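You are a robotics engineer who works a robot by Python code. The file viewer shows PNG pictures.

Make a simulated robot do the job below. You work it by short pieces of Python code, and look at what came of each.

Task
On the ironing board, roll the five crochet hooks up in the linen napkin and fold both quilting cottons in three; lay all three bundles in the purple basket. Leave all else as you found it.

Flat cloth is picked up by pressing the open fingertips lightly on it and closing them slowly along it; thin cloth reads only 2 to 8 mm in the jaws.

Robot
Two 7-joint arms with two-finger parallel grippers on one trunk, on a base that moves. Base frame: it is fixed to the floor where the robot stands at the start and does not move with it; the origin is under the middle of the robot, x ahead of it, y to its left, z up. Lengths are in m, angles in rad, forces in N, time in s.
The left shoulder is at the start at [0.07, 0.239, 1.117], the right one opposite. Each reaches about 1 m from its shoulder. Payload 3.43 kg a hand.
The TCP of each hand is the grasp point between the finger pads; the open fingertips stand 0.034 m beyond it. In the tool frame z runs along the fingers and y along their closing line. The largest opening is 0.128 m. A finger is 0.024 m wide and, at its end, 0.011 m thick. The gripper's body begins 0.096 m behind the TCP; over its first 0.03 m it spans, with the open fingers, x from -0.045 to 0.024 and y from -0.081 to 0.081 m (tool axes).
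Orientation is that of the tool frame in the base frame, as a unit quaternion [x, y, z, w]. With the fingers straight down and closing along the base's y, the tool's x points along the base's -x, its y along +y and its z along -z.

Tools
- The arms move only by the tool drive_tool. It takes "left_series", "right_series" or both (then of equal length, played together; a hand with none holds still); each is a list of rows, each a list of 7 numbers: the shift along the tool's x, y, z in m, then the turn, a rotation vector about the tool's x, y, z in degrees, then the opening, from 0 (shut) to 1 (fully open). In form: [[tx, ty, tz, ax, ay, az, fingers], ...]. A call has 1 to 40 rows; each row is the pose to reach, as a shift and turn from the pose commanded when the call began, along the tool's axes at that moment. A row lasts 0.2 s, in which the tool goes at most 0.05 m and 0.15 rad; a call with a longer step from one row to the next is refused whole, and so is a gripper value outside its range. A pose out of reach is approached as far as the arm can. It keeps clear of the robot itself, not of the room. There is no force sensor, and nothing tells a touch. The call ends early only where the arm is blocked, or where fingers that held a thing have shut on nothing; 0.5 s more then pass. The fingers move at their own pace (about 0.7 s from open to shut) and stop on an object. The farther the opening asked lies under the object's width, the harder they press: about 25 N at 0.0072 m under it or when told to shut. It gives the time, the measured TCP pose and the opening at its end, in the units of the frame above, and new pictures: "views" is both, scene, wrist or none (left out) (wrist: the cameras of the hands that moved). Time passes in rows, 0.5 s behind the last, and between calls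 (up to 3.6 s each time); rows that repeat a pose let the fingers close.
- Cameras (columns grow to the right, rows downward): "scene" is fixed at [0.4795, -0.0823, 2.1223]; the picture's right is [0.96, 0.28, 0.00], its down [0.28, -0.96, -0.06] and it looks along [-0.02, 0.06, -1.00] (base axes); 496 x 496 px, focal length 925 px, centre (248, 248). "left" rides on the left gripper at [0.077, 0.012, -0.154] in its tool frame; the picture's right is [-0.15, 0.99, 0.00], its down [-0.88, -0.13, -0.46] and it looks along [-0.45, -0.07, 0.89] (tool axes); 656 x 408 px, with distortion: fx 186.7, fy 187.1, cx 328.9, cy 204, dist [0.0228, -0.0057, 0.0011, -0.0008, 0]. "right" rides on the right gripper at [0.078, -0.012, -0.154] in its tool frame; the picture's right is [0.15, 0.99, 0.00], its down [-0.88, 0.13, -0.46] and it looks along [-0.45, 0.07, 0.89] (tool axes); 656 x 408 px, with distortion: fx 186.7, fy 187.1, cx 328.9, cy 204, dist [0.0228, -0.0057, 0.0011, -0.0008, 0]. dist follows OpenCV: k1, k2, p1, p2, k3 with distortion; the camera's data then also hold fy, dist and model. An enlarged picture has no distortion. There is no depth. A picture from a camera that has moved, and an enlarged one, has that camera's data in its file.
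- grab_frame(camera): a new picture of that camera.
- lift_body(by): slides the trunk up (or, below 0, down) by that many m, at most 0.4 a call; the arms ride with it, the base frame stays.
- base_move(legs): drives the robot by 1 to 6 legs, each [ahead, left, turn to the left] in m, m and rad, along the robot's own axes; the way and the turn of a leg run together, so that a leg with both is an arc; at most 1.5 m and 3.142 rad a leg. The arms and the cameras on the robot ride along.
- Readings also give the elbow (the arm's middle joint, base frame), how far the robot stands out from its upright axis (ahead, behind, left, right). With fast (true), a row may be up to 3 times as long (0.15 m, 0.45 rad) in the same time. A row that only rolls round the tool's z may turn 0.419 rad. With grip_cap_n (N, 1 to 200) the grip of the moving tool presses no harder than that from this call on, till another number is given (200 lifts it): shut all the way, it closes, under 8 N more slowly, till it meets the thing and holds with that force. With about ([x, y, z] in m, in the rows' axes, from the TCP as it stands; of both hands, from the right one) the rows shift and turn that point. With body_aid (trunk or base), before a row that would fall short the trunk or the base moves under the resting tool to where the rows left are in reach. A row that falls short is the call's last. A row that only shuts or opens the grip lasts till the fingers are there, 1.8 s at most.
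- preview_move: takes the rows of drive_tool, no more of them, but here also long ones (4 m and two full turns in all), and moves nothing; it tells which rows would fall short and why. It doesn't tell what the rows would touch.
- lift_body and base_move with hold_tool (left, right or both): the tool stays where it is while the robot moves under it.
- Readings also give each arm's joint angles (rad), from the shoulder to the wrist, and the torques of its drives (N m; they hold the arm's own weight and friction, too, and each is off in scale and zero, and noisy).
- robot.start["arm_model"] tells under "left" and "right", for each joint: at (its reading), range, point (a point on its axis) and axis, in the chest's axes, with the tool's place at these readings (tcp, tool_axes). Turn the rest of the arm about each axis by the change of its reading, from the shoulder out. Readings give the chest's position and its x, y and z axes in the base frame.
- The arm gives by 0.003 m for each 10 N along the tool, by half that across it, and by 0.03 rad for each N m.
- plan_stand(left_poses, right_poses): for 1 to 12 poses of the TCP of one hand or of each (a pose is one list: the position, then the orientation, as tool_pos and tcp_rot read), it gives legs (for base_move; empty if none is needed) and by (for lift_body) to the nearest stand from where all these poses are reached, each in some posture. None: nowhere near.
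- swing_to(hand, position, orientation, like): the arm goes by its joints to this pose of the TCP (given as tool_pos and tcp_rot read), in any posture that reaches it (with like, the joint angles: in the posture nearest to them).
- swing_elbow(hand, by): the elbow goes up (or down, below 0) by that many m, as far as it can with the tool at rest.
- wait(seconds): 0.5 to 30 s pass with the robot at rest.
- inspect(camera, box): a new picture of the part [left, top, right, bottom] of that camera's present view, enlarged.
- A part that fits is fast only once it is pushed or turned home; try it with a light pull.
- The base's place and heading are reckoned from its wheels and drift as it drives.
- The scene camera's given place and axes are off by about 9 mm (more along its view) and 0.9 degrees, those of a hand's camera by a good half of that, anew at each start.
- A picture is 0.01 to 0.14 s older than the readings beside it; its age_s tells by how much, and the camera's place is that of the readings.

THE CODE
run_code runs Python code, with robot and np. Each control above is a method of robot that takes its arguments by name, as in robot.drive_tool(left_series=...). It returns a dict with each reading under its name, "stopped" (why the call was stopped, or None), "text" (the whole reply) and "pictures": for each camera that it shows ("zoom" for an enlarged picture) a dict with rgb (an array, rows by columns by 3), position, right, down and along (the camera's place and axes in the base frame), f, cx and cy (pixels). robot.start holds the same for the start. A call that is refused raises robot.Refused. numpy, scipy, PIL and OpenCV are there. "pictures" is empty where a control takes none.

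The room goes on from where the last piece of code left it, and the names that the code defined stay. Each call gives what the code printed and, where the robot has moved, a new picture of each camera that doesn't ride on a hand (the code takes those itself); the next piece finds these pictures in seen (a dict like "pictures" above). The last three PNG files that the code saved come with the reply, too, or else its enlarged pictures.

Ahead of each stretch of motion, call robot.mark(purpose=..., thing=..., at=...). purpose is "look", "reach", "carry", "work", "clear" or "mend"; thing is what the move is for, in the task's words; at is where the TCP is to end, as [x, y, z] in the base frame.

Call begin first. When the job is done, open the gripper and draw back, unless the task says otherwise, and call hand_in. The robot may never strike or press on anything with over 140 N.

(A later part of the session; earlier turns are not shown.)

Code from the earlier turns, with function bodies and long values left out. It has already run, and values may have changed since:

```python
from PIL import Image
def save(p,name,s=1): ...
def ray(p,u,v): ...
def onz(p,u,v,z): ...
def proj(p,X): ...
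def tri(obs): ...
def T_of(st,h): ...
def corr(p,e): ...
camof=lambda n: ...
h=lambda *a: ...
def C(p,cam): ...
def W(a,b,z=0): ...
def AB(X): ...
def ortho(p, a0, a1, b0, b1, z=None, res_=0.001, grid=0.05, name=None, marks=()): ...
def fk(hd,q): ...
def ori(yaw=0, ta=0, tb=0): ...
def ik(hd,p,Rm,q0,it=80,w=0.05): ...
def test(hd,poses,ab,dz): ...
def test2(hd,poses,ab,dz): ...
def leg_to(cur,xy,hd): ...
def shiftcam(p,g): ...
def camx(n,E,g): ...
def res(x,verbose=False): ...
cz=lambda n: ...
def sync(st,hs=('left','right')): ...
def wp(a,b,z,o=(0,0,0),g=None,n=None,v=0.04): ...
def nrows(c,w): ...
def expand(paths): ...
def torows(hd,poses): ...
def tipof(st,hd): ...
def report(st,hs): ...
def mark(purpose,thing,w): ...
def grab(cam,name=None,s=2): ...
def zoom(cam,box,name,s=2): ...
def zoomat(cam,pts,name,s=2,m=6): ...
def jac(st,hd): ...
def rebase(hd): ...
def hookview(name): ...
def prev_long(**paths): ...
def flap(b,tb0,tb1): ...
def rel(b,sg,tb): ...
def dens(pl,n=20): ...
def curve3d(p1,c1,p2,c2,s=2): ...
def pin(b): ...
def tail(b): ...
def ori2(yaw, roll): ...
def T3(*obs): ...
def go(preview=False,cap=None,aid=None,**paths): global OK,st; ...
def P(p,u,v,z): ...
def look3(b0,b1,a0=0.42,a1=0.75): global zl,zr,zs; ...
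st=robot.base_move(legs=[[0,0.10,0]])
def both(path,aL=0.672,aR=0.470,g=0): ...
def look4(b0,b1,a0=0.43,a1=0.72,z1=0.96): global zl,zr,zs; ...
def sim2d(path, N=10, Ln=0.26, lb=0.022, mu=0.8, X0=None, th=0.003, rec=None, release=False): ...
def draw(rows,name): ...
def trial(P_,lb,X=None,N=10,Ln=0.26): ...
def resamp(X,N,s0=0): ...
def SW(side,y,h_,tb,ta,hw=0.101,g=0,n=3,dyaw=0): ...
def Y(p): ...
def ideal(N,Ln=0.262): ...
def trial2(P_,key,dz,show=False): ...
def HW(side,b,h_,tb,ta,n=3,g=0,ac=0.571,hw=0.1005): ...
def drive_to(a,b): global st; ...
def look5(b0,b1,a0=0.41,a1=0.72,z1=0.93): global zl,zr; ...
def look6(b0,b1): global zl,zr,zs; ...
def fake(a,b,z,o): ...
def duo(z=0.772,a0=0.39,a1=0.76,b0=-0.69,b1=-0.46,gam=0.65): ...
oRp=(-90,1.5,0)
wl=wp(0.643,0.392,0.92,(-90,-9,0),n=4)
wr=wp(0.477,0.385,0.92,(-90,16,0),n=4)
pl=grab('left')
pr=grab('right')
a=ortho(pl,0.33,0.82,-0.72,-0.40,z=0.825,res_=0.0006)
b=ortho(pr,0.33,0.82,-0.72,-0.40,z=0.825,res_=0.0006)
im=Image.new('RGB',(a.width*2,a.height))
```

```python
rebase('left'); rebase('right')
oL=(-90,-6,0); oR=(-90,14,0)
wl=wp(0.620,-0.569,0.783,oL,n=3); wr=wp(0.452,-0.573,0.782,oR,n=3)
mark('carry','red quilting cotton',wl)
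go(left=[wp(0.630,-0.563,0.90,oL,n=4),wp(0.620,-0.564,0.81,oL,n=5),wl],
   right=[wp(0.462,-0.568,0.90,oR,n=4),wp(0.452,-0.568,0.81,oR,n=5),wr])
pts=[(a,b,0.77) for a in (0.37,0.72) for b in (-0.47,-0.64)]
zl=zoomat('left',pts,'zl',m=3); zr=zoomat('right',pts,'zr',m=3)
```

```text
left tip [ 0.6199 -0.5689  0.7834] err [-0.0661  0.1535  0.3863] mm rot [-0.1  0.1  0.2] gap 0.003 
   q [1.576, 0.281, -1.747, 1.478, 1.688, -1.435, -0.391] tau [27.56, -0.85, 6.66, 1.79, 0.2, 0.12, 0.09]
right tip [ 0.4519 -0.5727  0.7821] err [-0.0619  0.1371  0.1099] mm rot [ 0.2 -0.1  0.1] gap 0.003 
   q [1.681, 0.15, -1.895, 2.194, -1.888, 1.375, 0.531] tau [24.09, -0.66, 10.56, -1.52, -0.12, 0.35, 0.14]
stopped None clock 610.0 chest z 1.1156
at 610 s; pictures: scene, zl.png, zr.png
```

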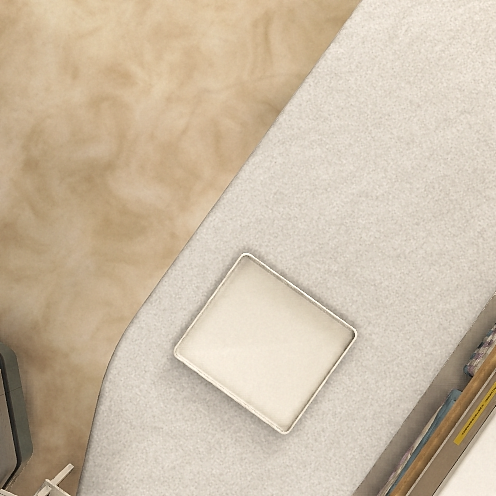

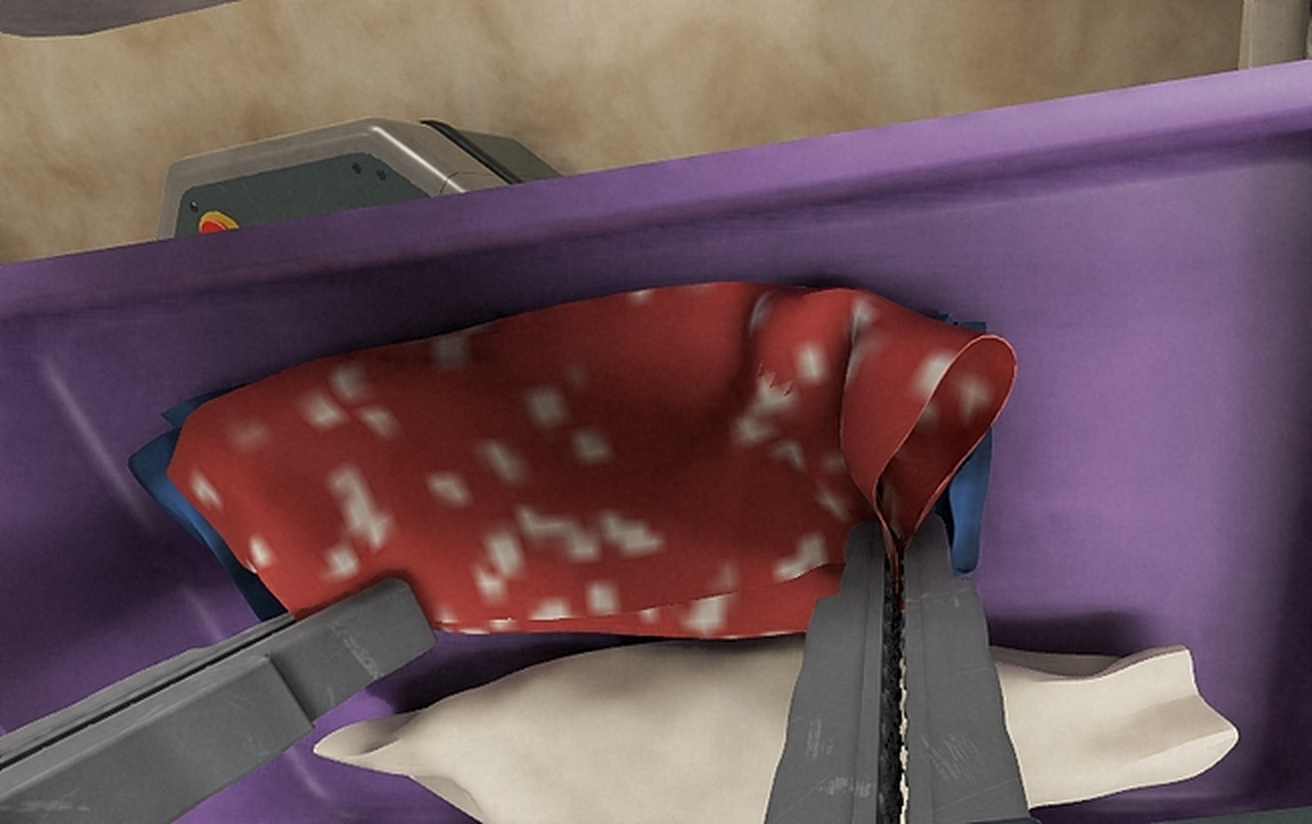

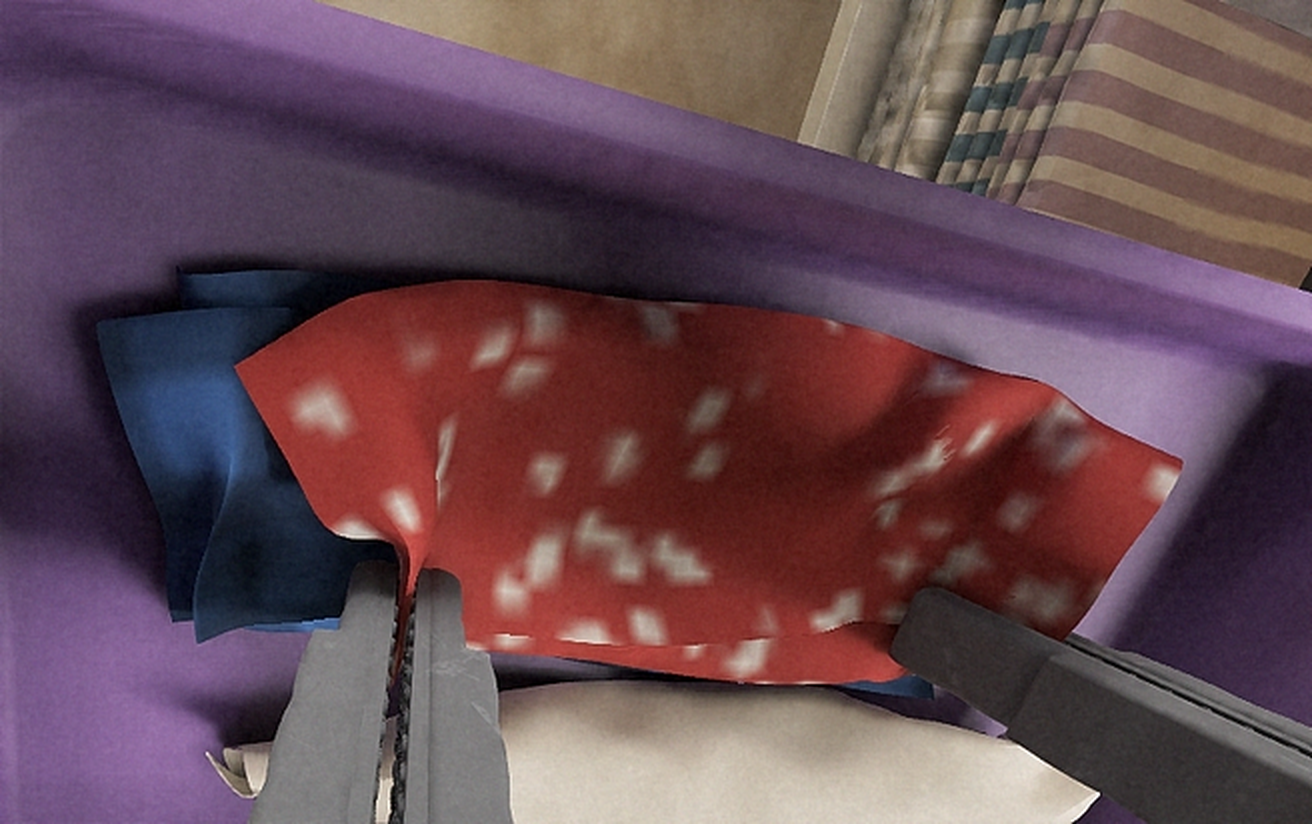

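```python
wl=wp(0.640,-0.565,0.865,oL,g=0.046,n=2); wr=wp(0.440,-0.567,0.865,oR,g=0.046,n=2)
mark('clear','red quilting cotton',wl)
go(left=[wp(0.641,-0.569,0.785,oL,g=0.046,n=5),wp(0.641,-0.569,0.787,oL,g=0.046,n=1),wp(0.641,-0.569,0.82,oL,g=0.046,n=2),wl],
   right=[wp(0.432,-0.573,0.786,oR,g=0.044,n=5),wp(0.432,-0.573,0.788,oR,g=0.044,n=1),wp(0.433,-0.573,0.82,oR,g=0.044,n=2),wr],cap=200)
pts=[(a,b,0.77) for a in (0.37,0.72) for b in (-0.47,-0.64)]
zl=zoomat('left',pts,'zl',m=3); zr=zoomat('right',pts,'zr',m=3); duo(z=0.78,a0=0.36,a1=0.72,gam=0.8)
```

```text
left tip [ 0.64   -0.5648  0.8649] err [ 0.111   0.1365 -0.1137] mm rot [0.1 0.1 0.2] gap 0.046 
   q [1.679, 0.272, -1.698, 1.412, 1.78, -1.536, -0.45] tau [28.17, -0.99, 6.63, 0.94, 0.33, -0.07, 0.12]
right tip [ 0.4396 -0.5671  0.865 ] err [-0.3123 -0.1765  0.0099] mm rot [0.2 0.1 0.2] gap 0.047 
   q [1.806, 0.154, -1.758, 2.229, -1.695, 1.426, 0.517] tau [24.03, 1.19, 10.48, -2.42, -0.15, 0.43, 0.2]
stopped None clock 612.8 chest z 1.1179
at 613 s; pictures: scene, zl.png, zr.png, o1.png
```

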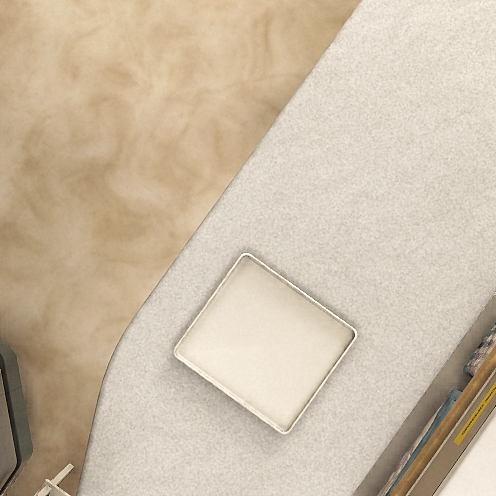

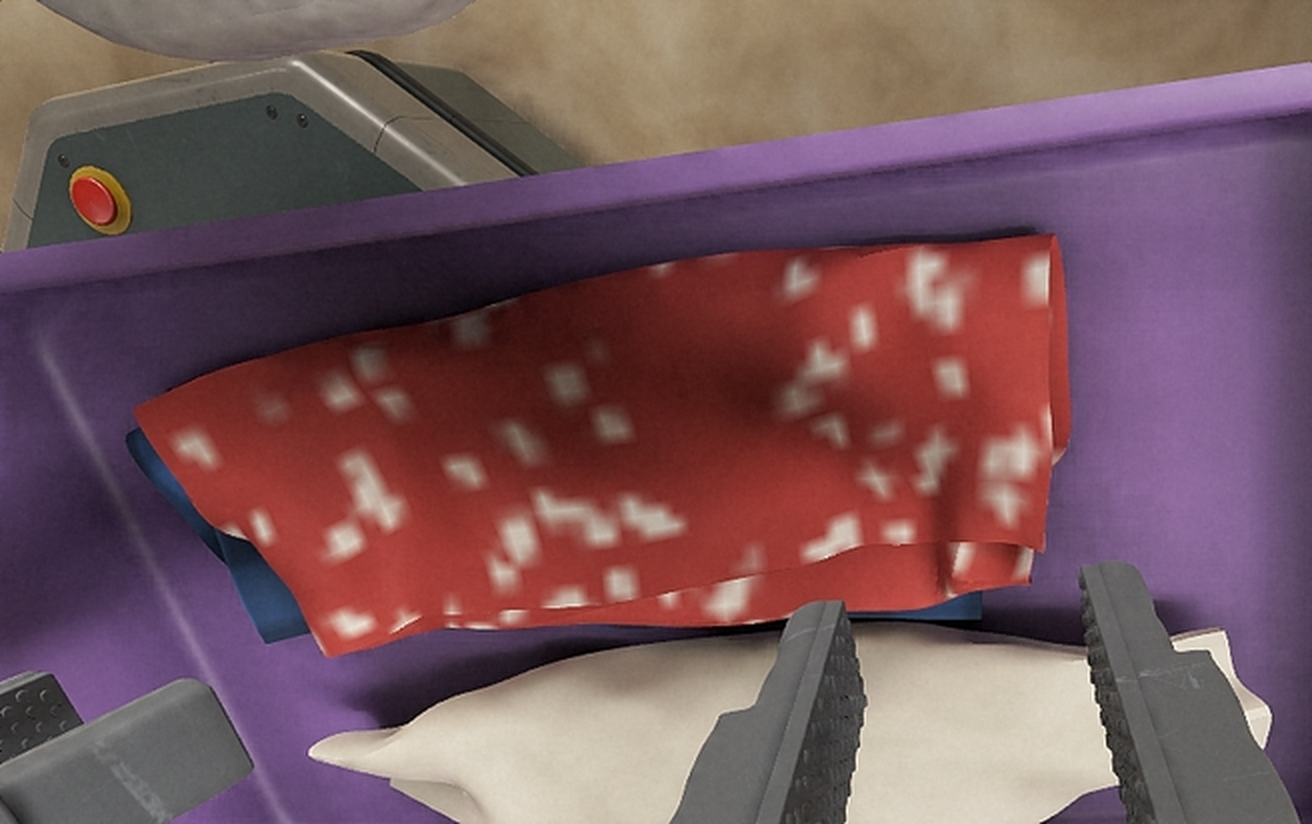

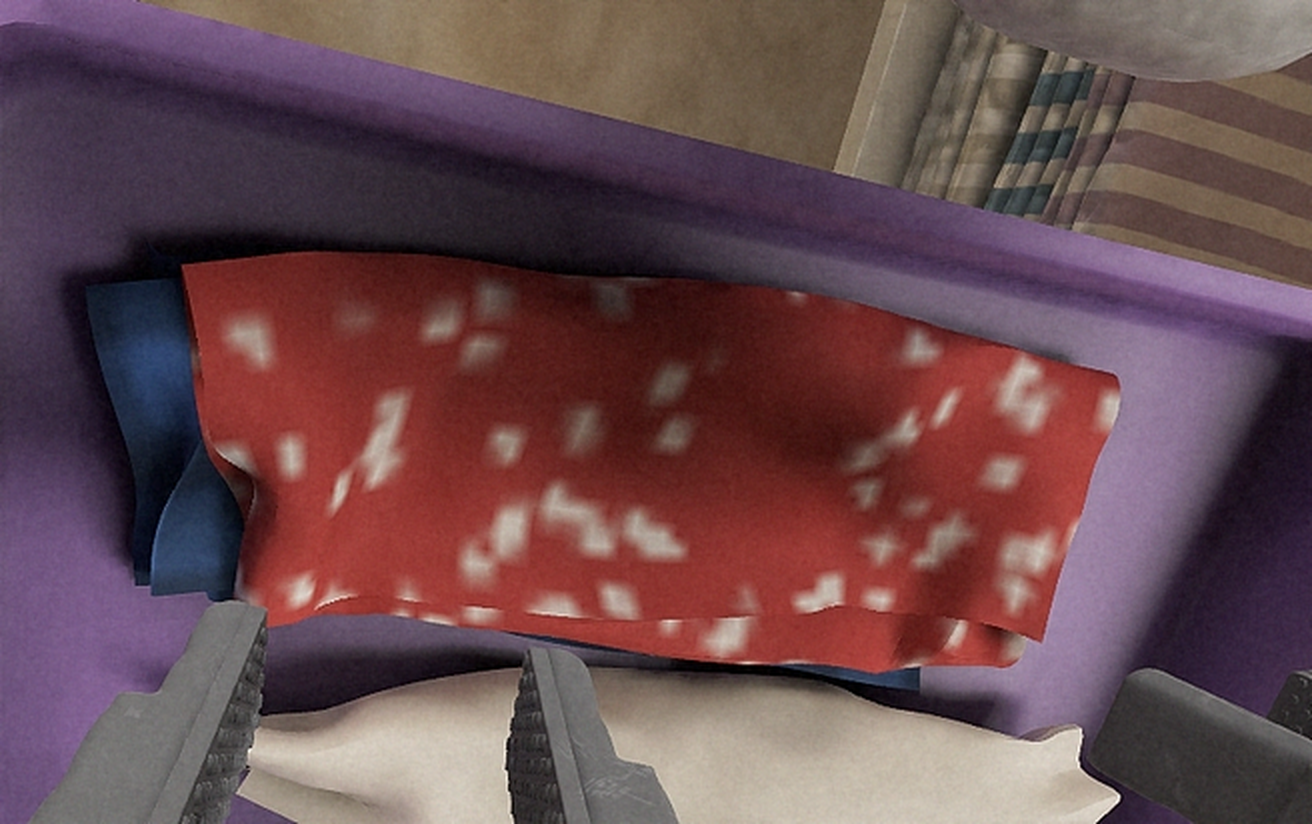

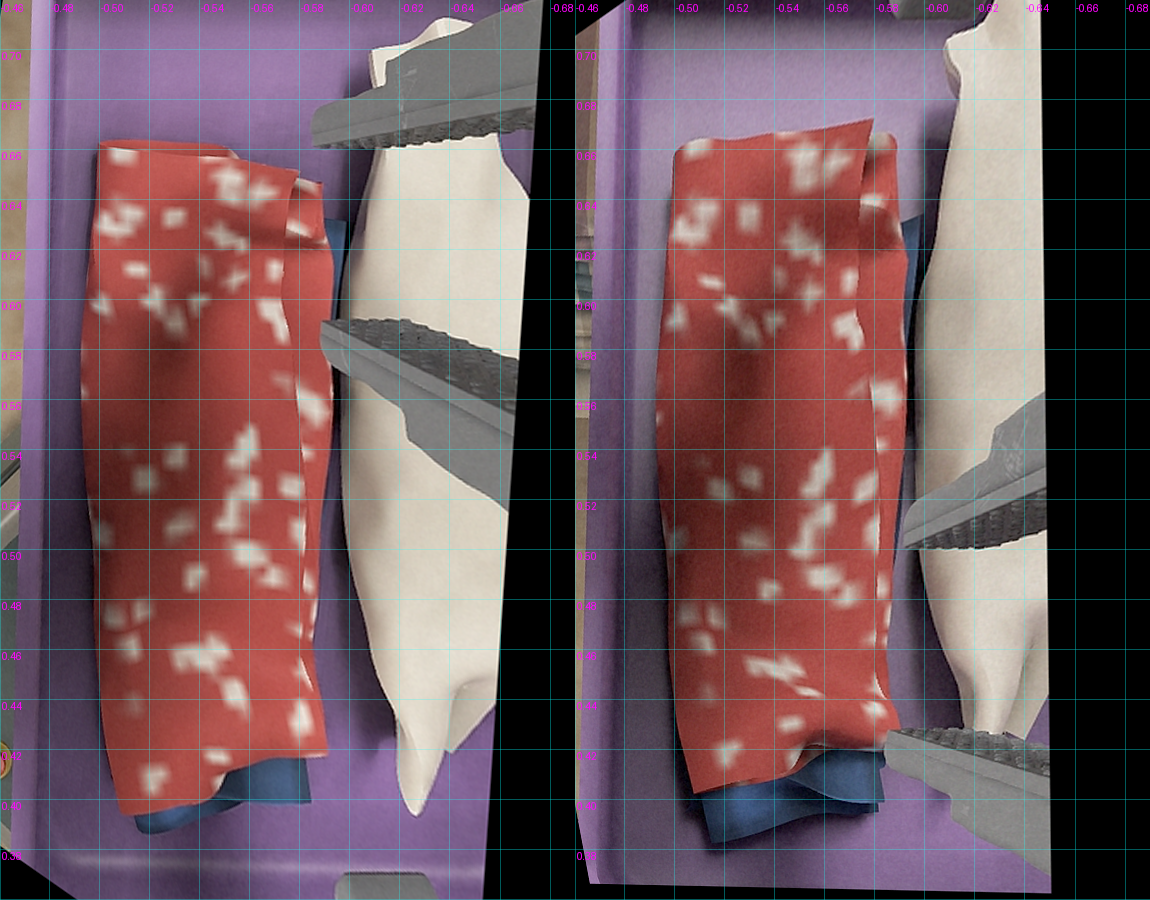

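```python
print('far top corner',T3((zl,1043,551),(zr,1042,642)),'2nd crease',T3((zl,1055,235),(zr,1119,378)),T3((zl,135,409),(zr,182,266)))
wl=wp(0.64,-0.575,1.02,(-90,-4,0),g=0.09,n=5); wr=wp(0.42,-0.58,1.02,(-90,10,0),g=0.09,n=5)
mark('clear','purple basket',wl)
go(left=[wl],right=[wr],cap=200)
pts=[(a,b,z) for a in (0.34,0.76) for b in (-0.46,-0.70) for z in (0.76,0.825)]
zl=zoomat('left',pts,'zl',m=3); zr=zoomat('right',pts,'zr',m=3); duo(z=0.775,a0=0.34,a1=0.76,b0=-0.72,b1=-0.45,gam=0.85)
```

```text
far top corner (array([ 0.6528, -0.5728,  0.7986]), [0.0001, 0.0001]) 2nd crease (array([ 0.6627, -0.5001,  0.777 ]), [0.0002, 0.0002]) (array([ 0.4024, -0.5076,  0.787 ]), [0.0003, 0.0003])
left tip [ 0.6395 -0.5755  1.0196] err [-0.62   -0.4974 -0.4172] mm rot [-0.1 -0.2  0.2] gap 0.09 
   q [1.874, 0.237, -1.592, 1.337, 1.902, -1.714, -0.452] tau [27.75, 0.47, 6.77, -0.82, 0.12, -0.03, 0.13]
right tip [ 0.4195 -0.5804  1.0202] err [-0.5303 -0.4471  0.2165] mm rot [ 0.  -0.1  0.1] gap 0.0899 
   q [2.03, 0.234, -1.506, 2.154, -1.274, 1.527, 0.353] tau [22.68, 1.66, 10.14, -4.9, -0.12, 0.38, 0.04]
stopped None clock 614.6 chest z 1.1181
at 615 s; pictures: scene, zl.png, zr.png, o1.png
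```

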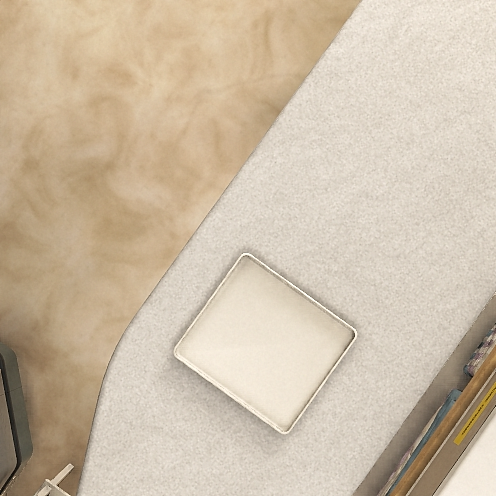

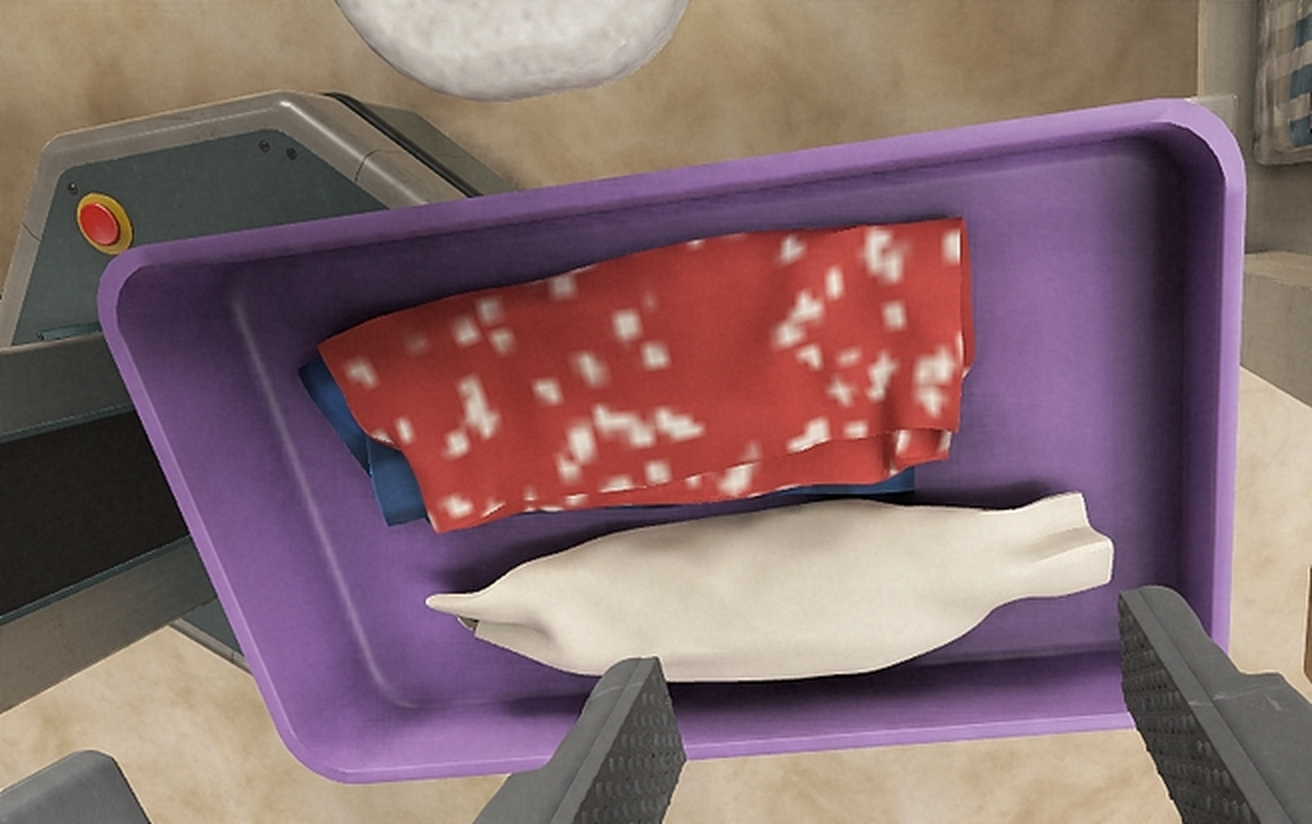

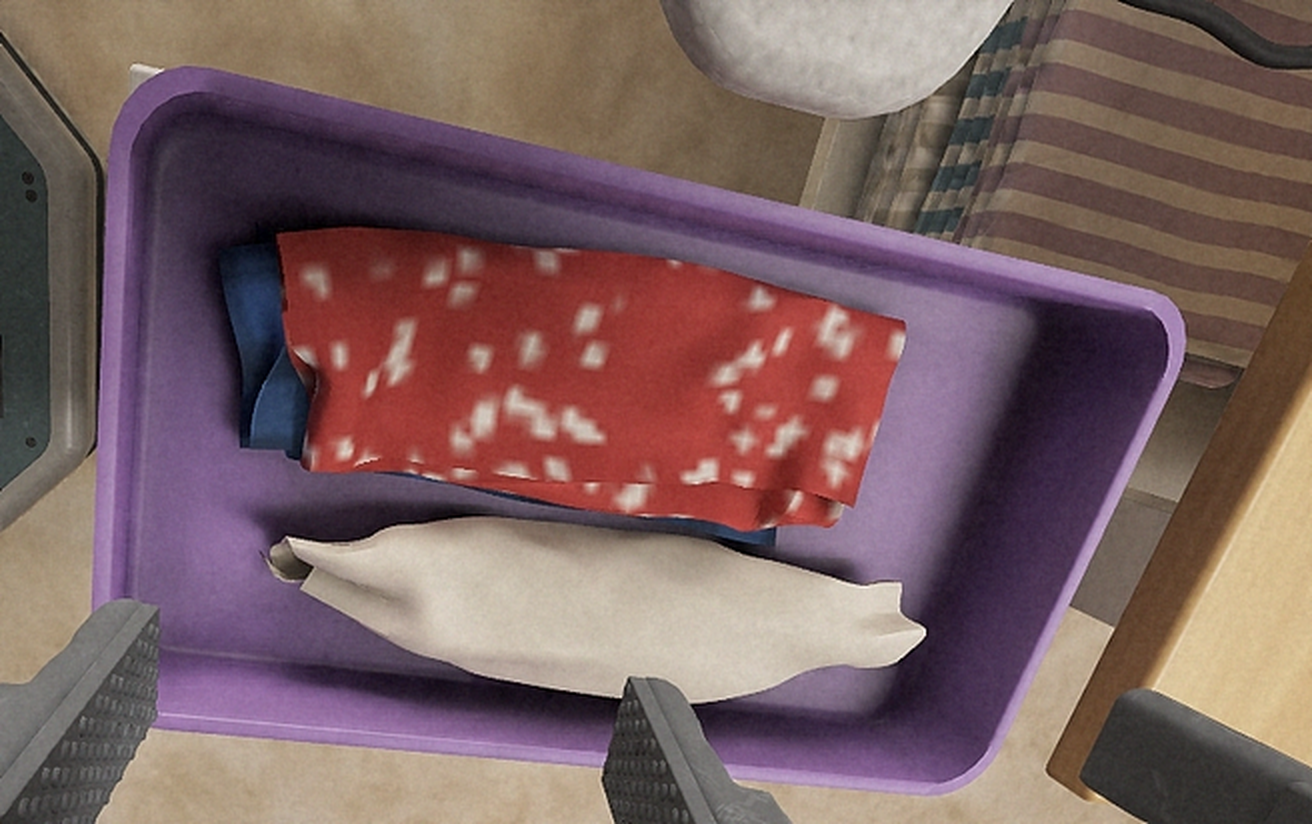

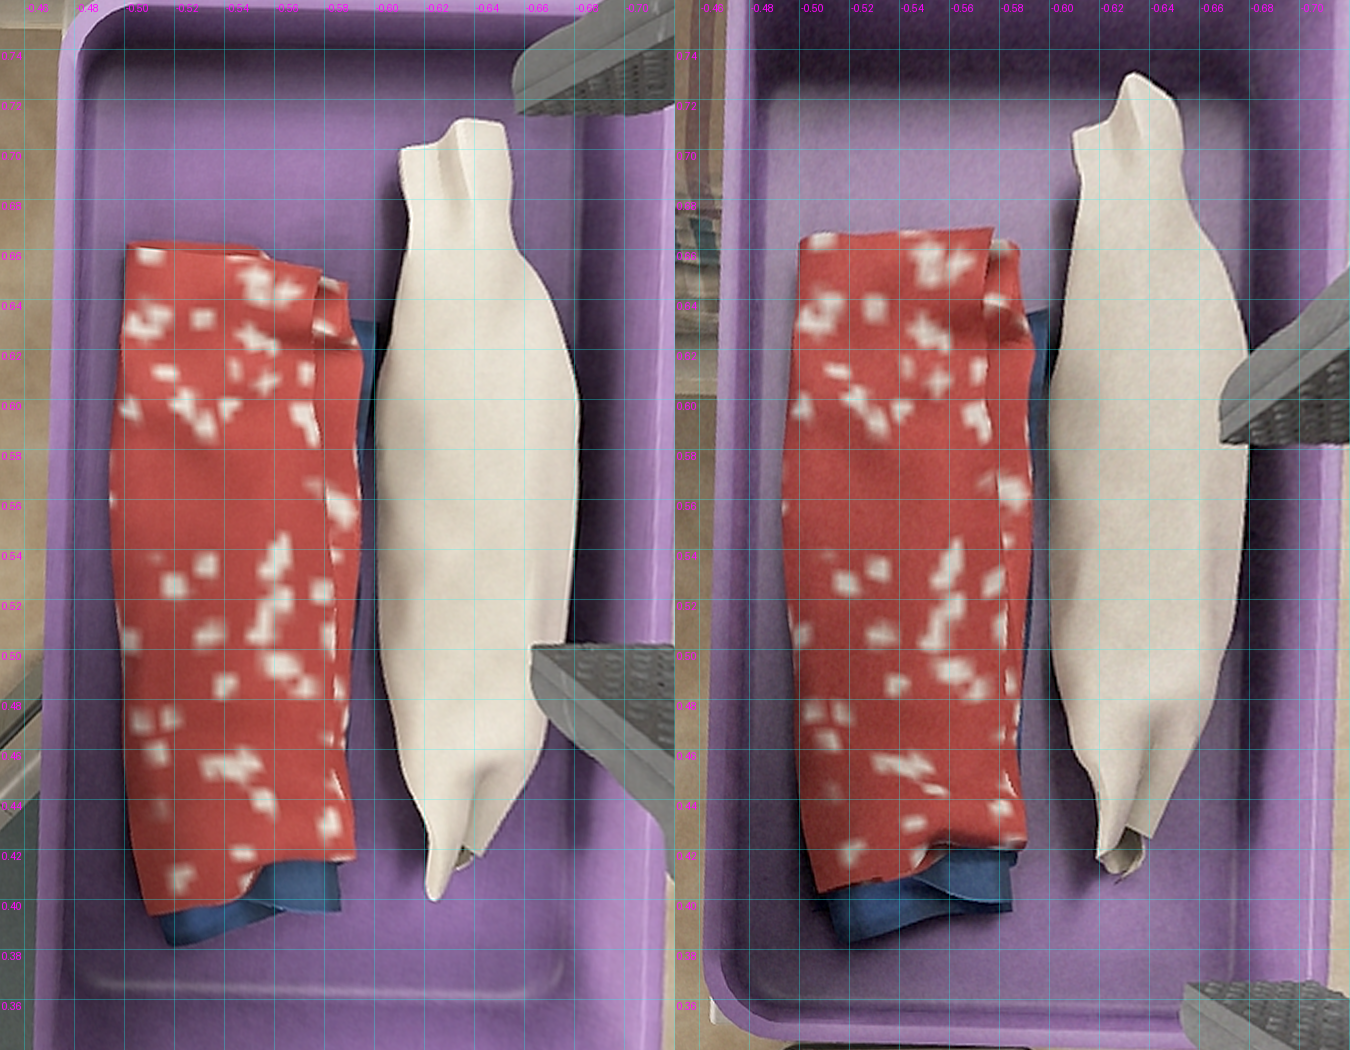

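```python
s0=robot.start['pictures']['scene']['rgb']; s1=robot.grab_frame(camera='scene')['pictures']['scene']['rgb']
Image.fromarray(np.hstack([s0,s1])).resize((1488,744),Image.BICUBIC).save('cmp.png')
pl=grab('left'); pr=grab('right')
Image.fromarray(np.vstack([pl['rgb'],pr['rgb']])).resize((984,1224),Image.BICUBIC).save('both.png')
z2=zoomat('right',[(a,b,0.775) for a in (0.39,0.74) for b in (-0.59,-0.69)],'z2',m=2)
```

```text
at 615 s; pictures: cmp.png, both.png, z2.png
```

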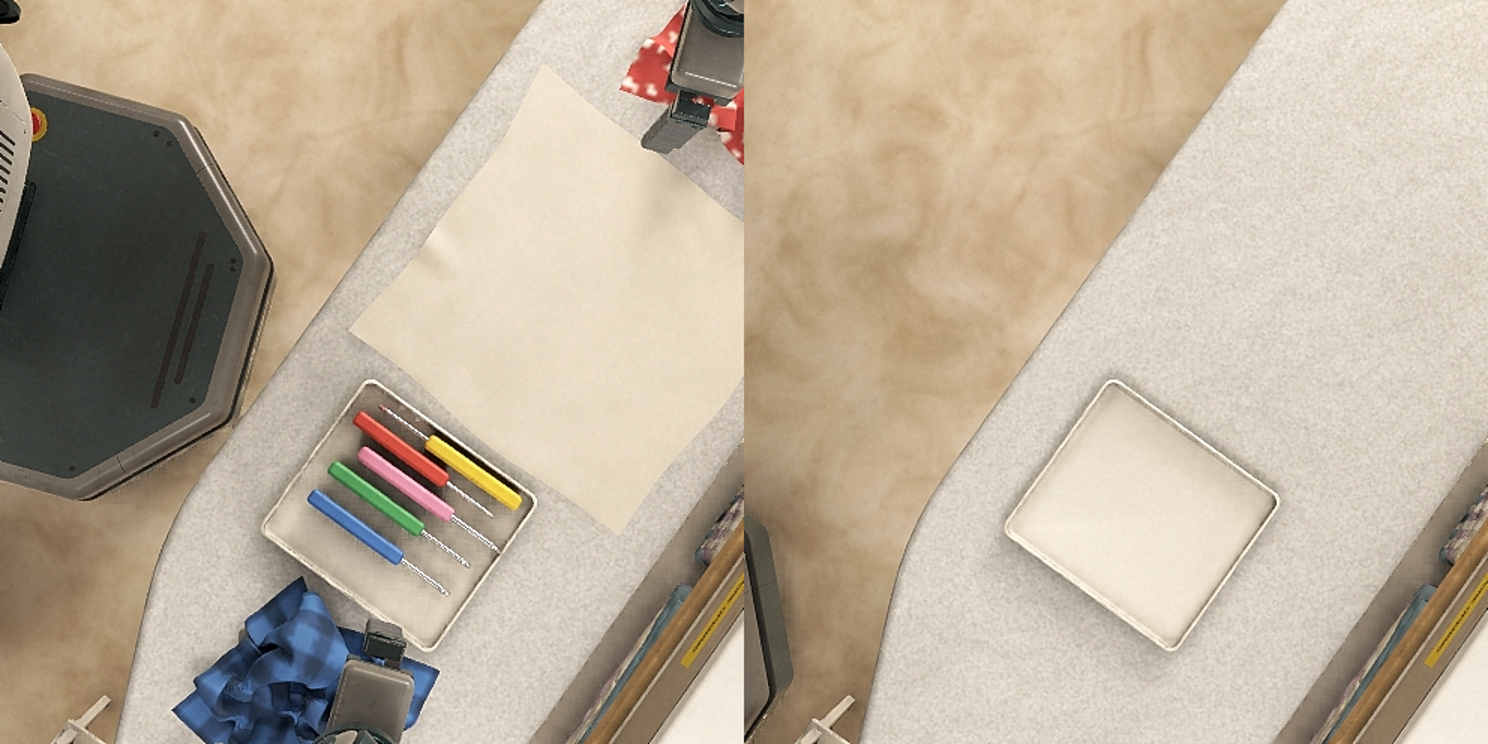

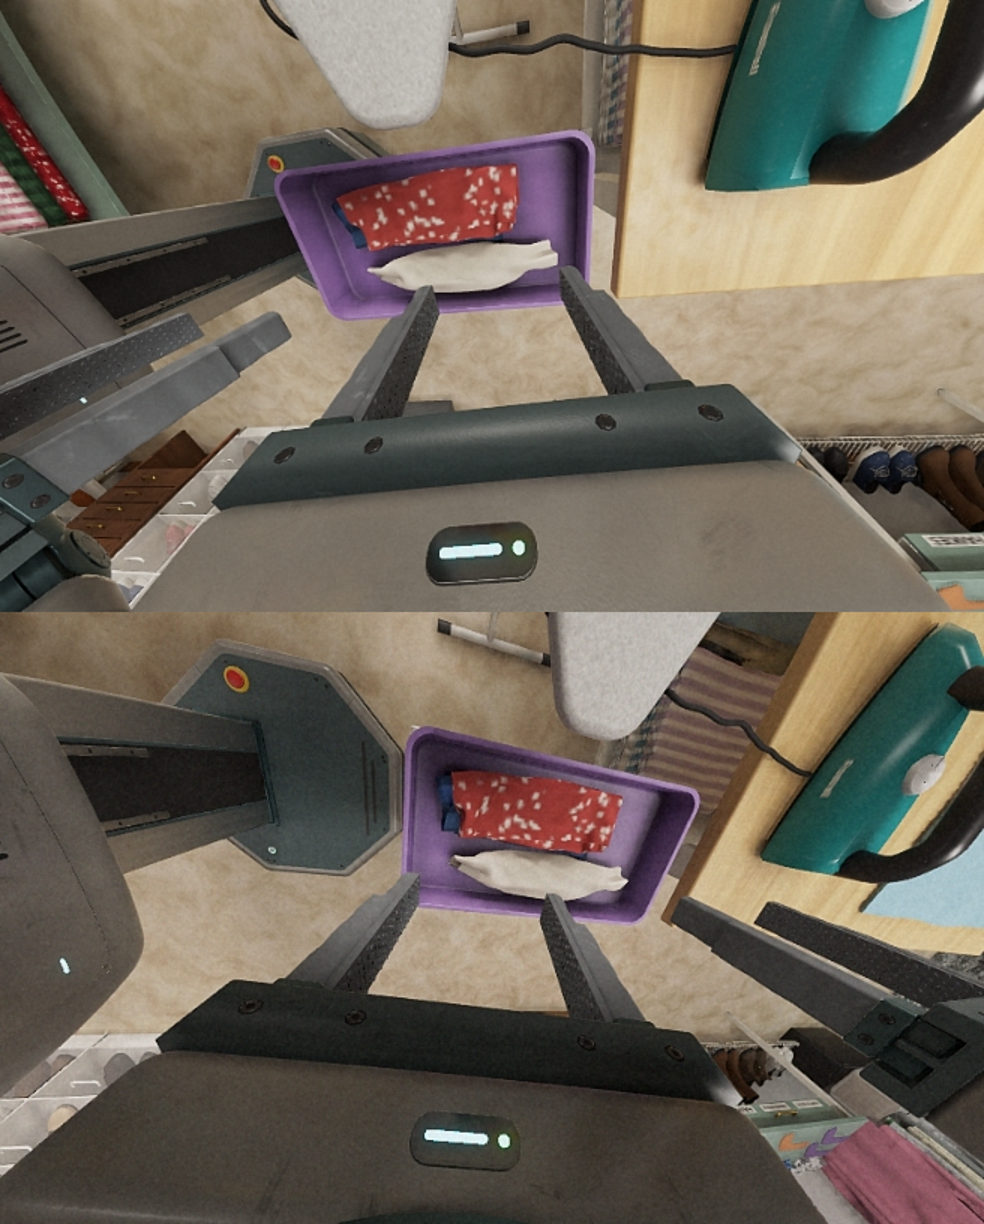

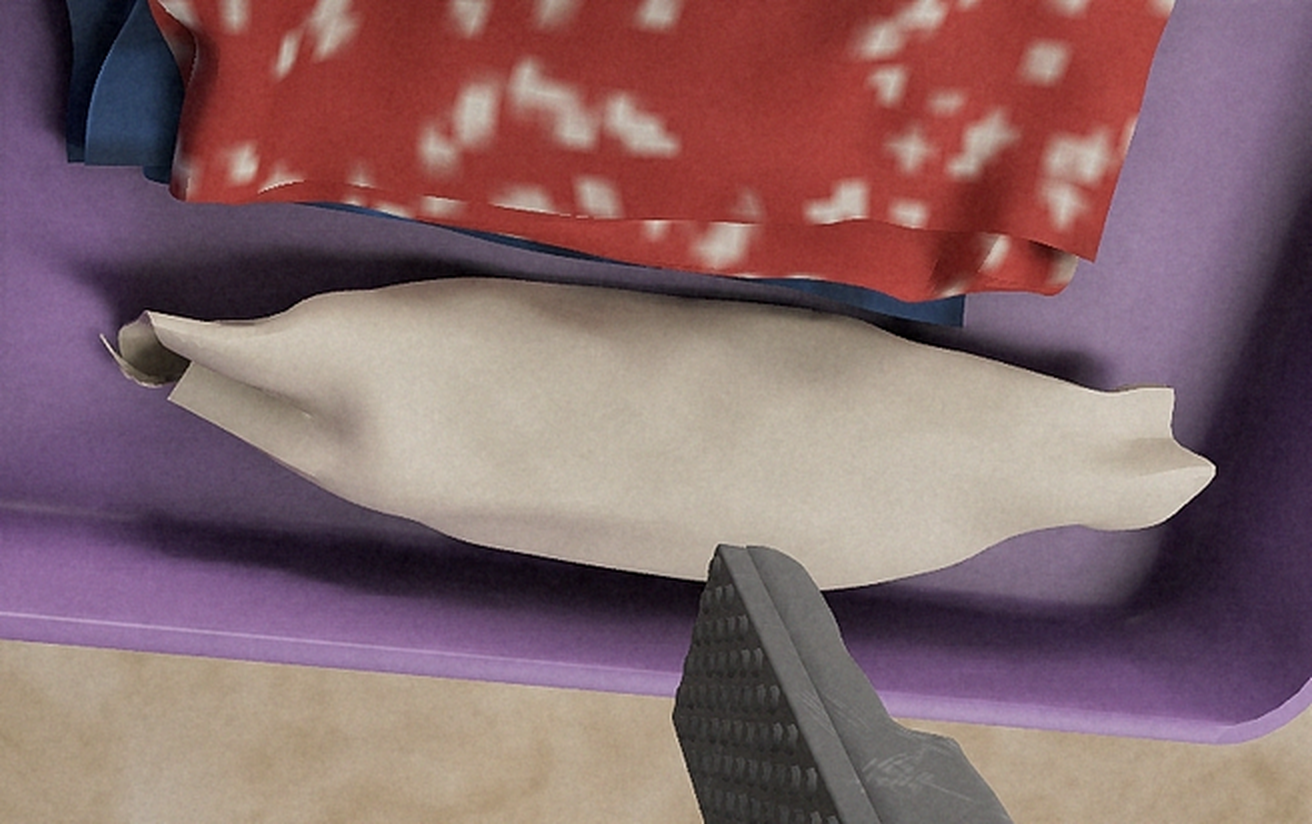

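Request:
hand_in()

```text
Handed in.
```

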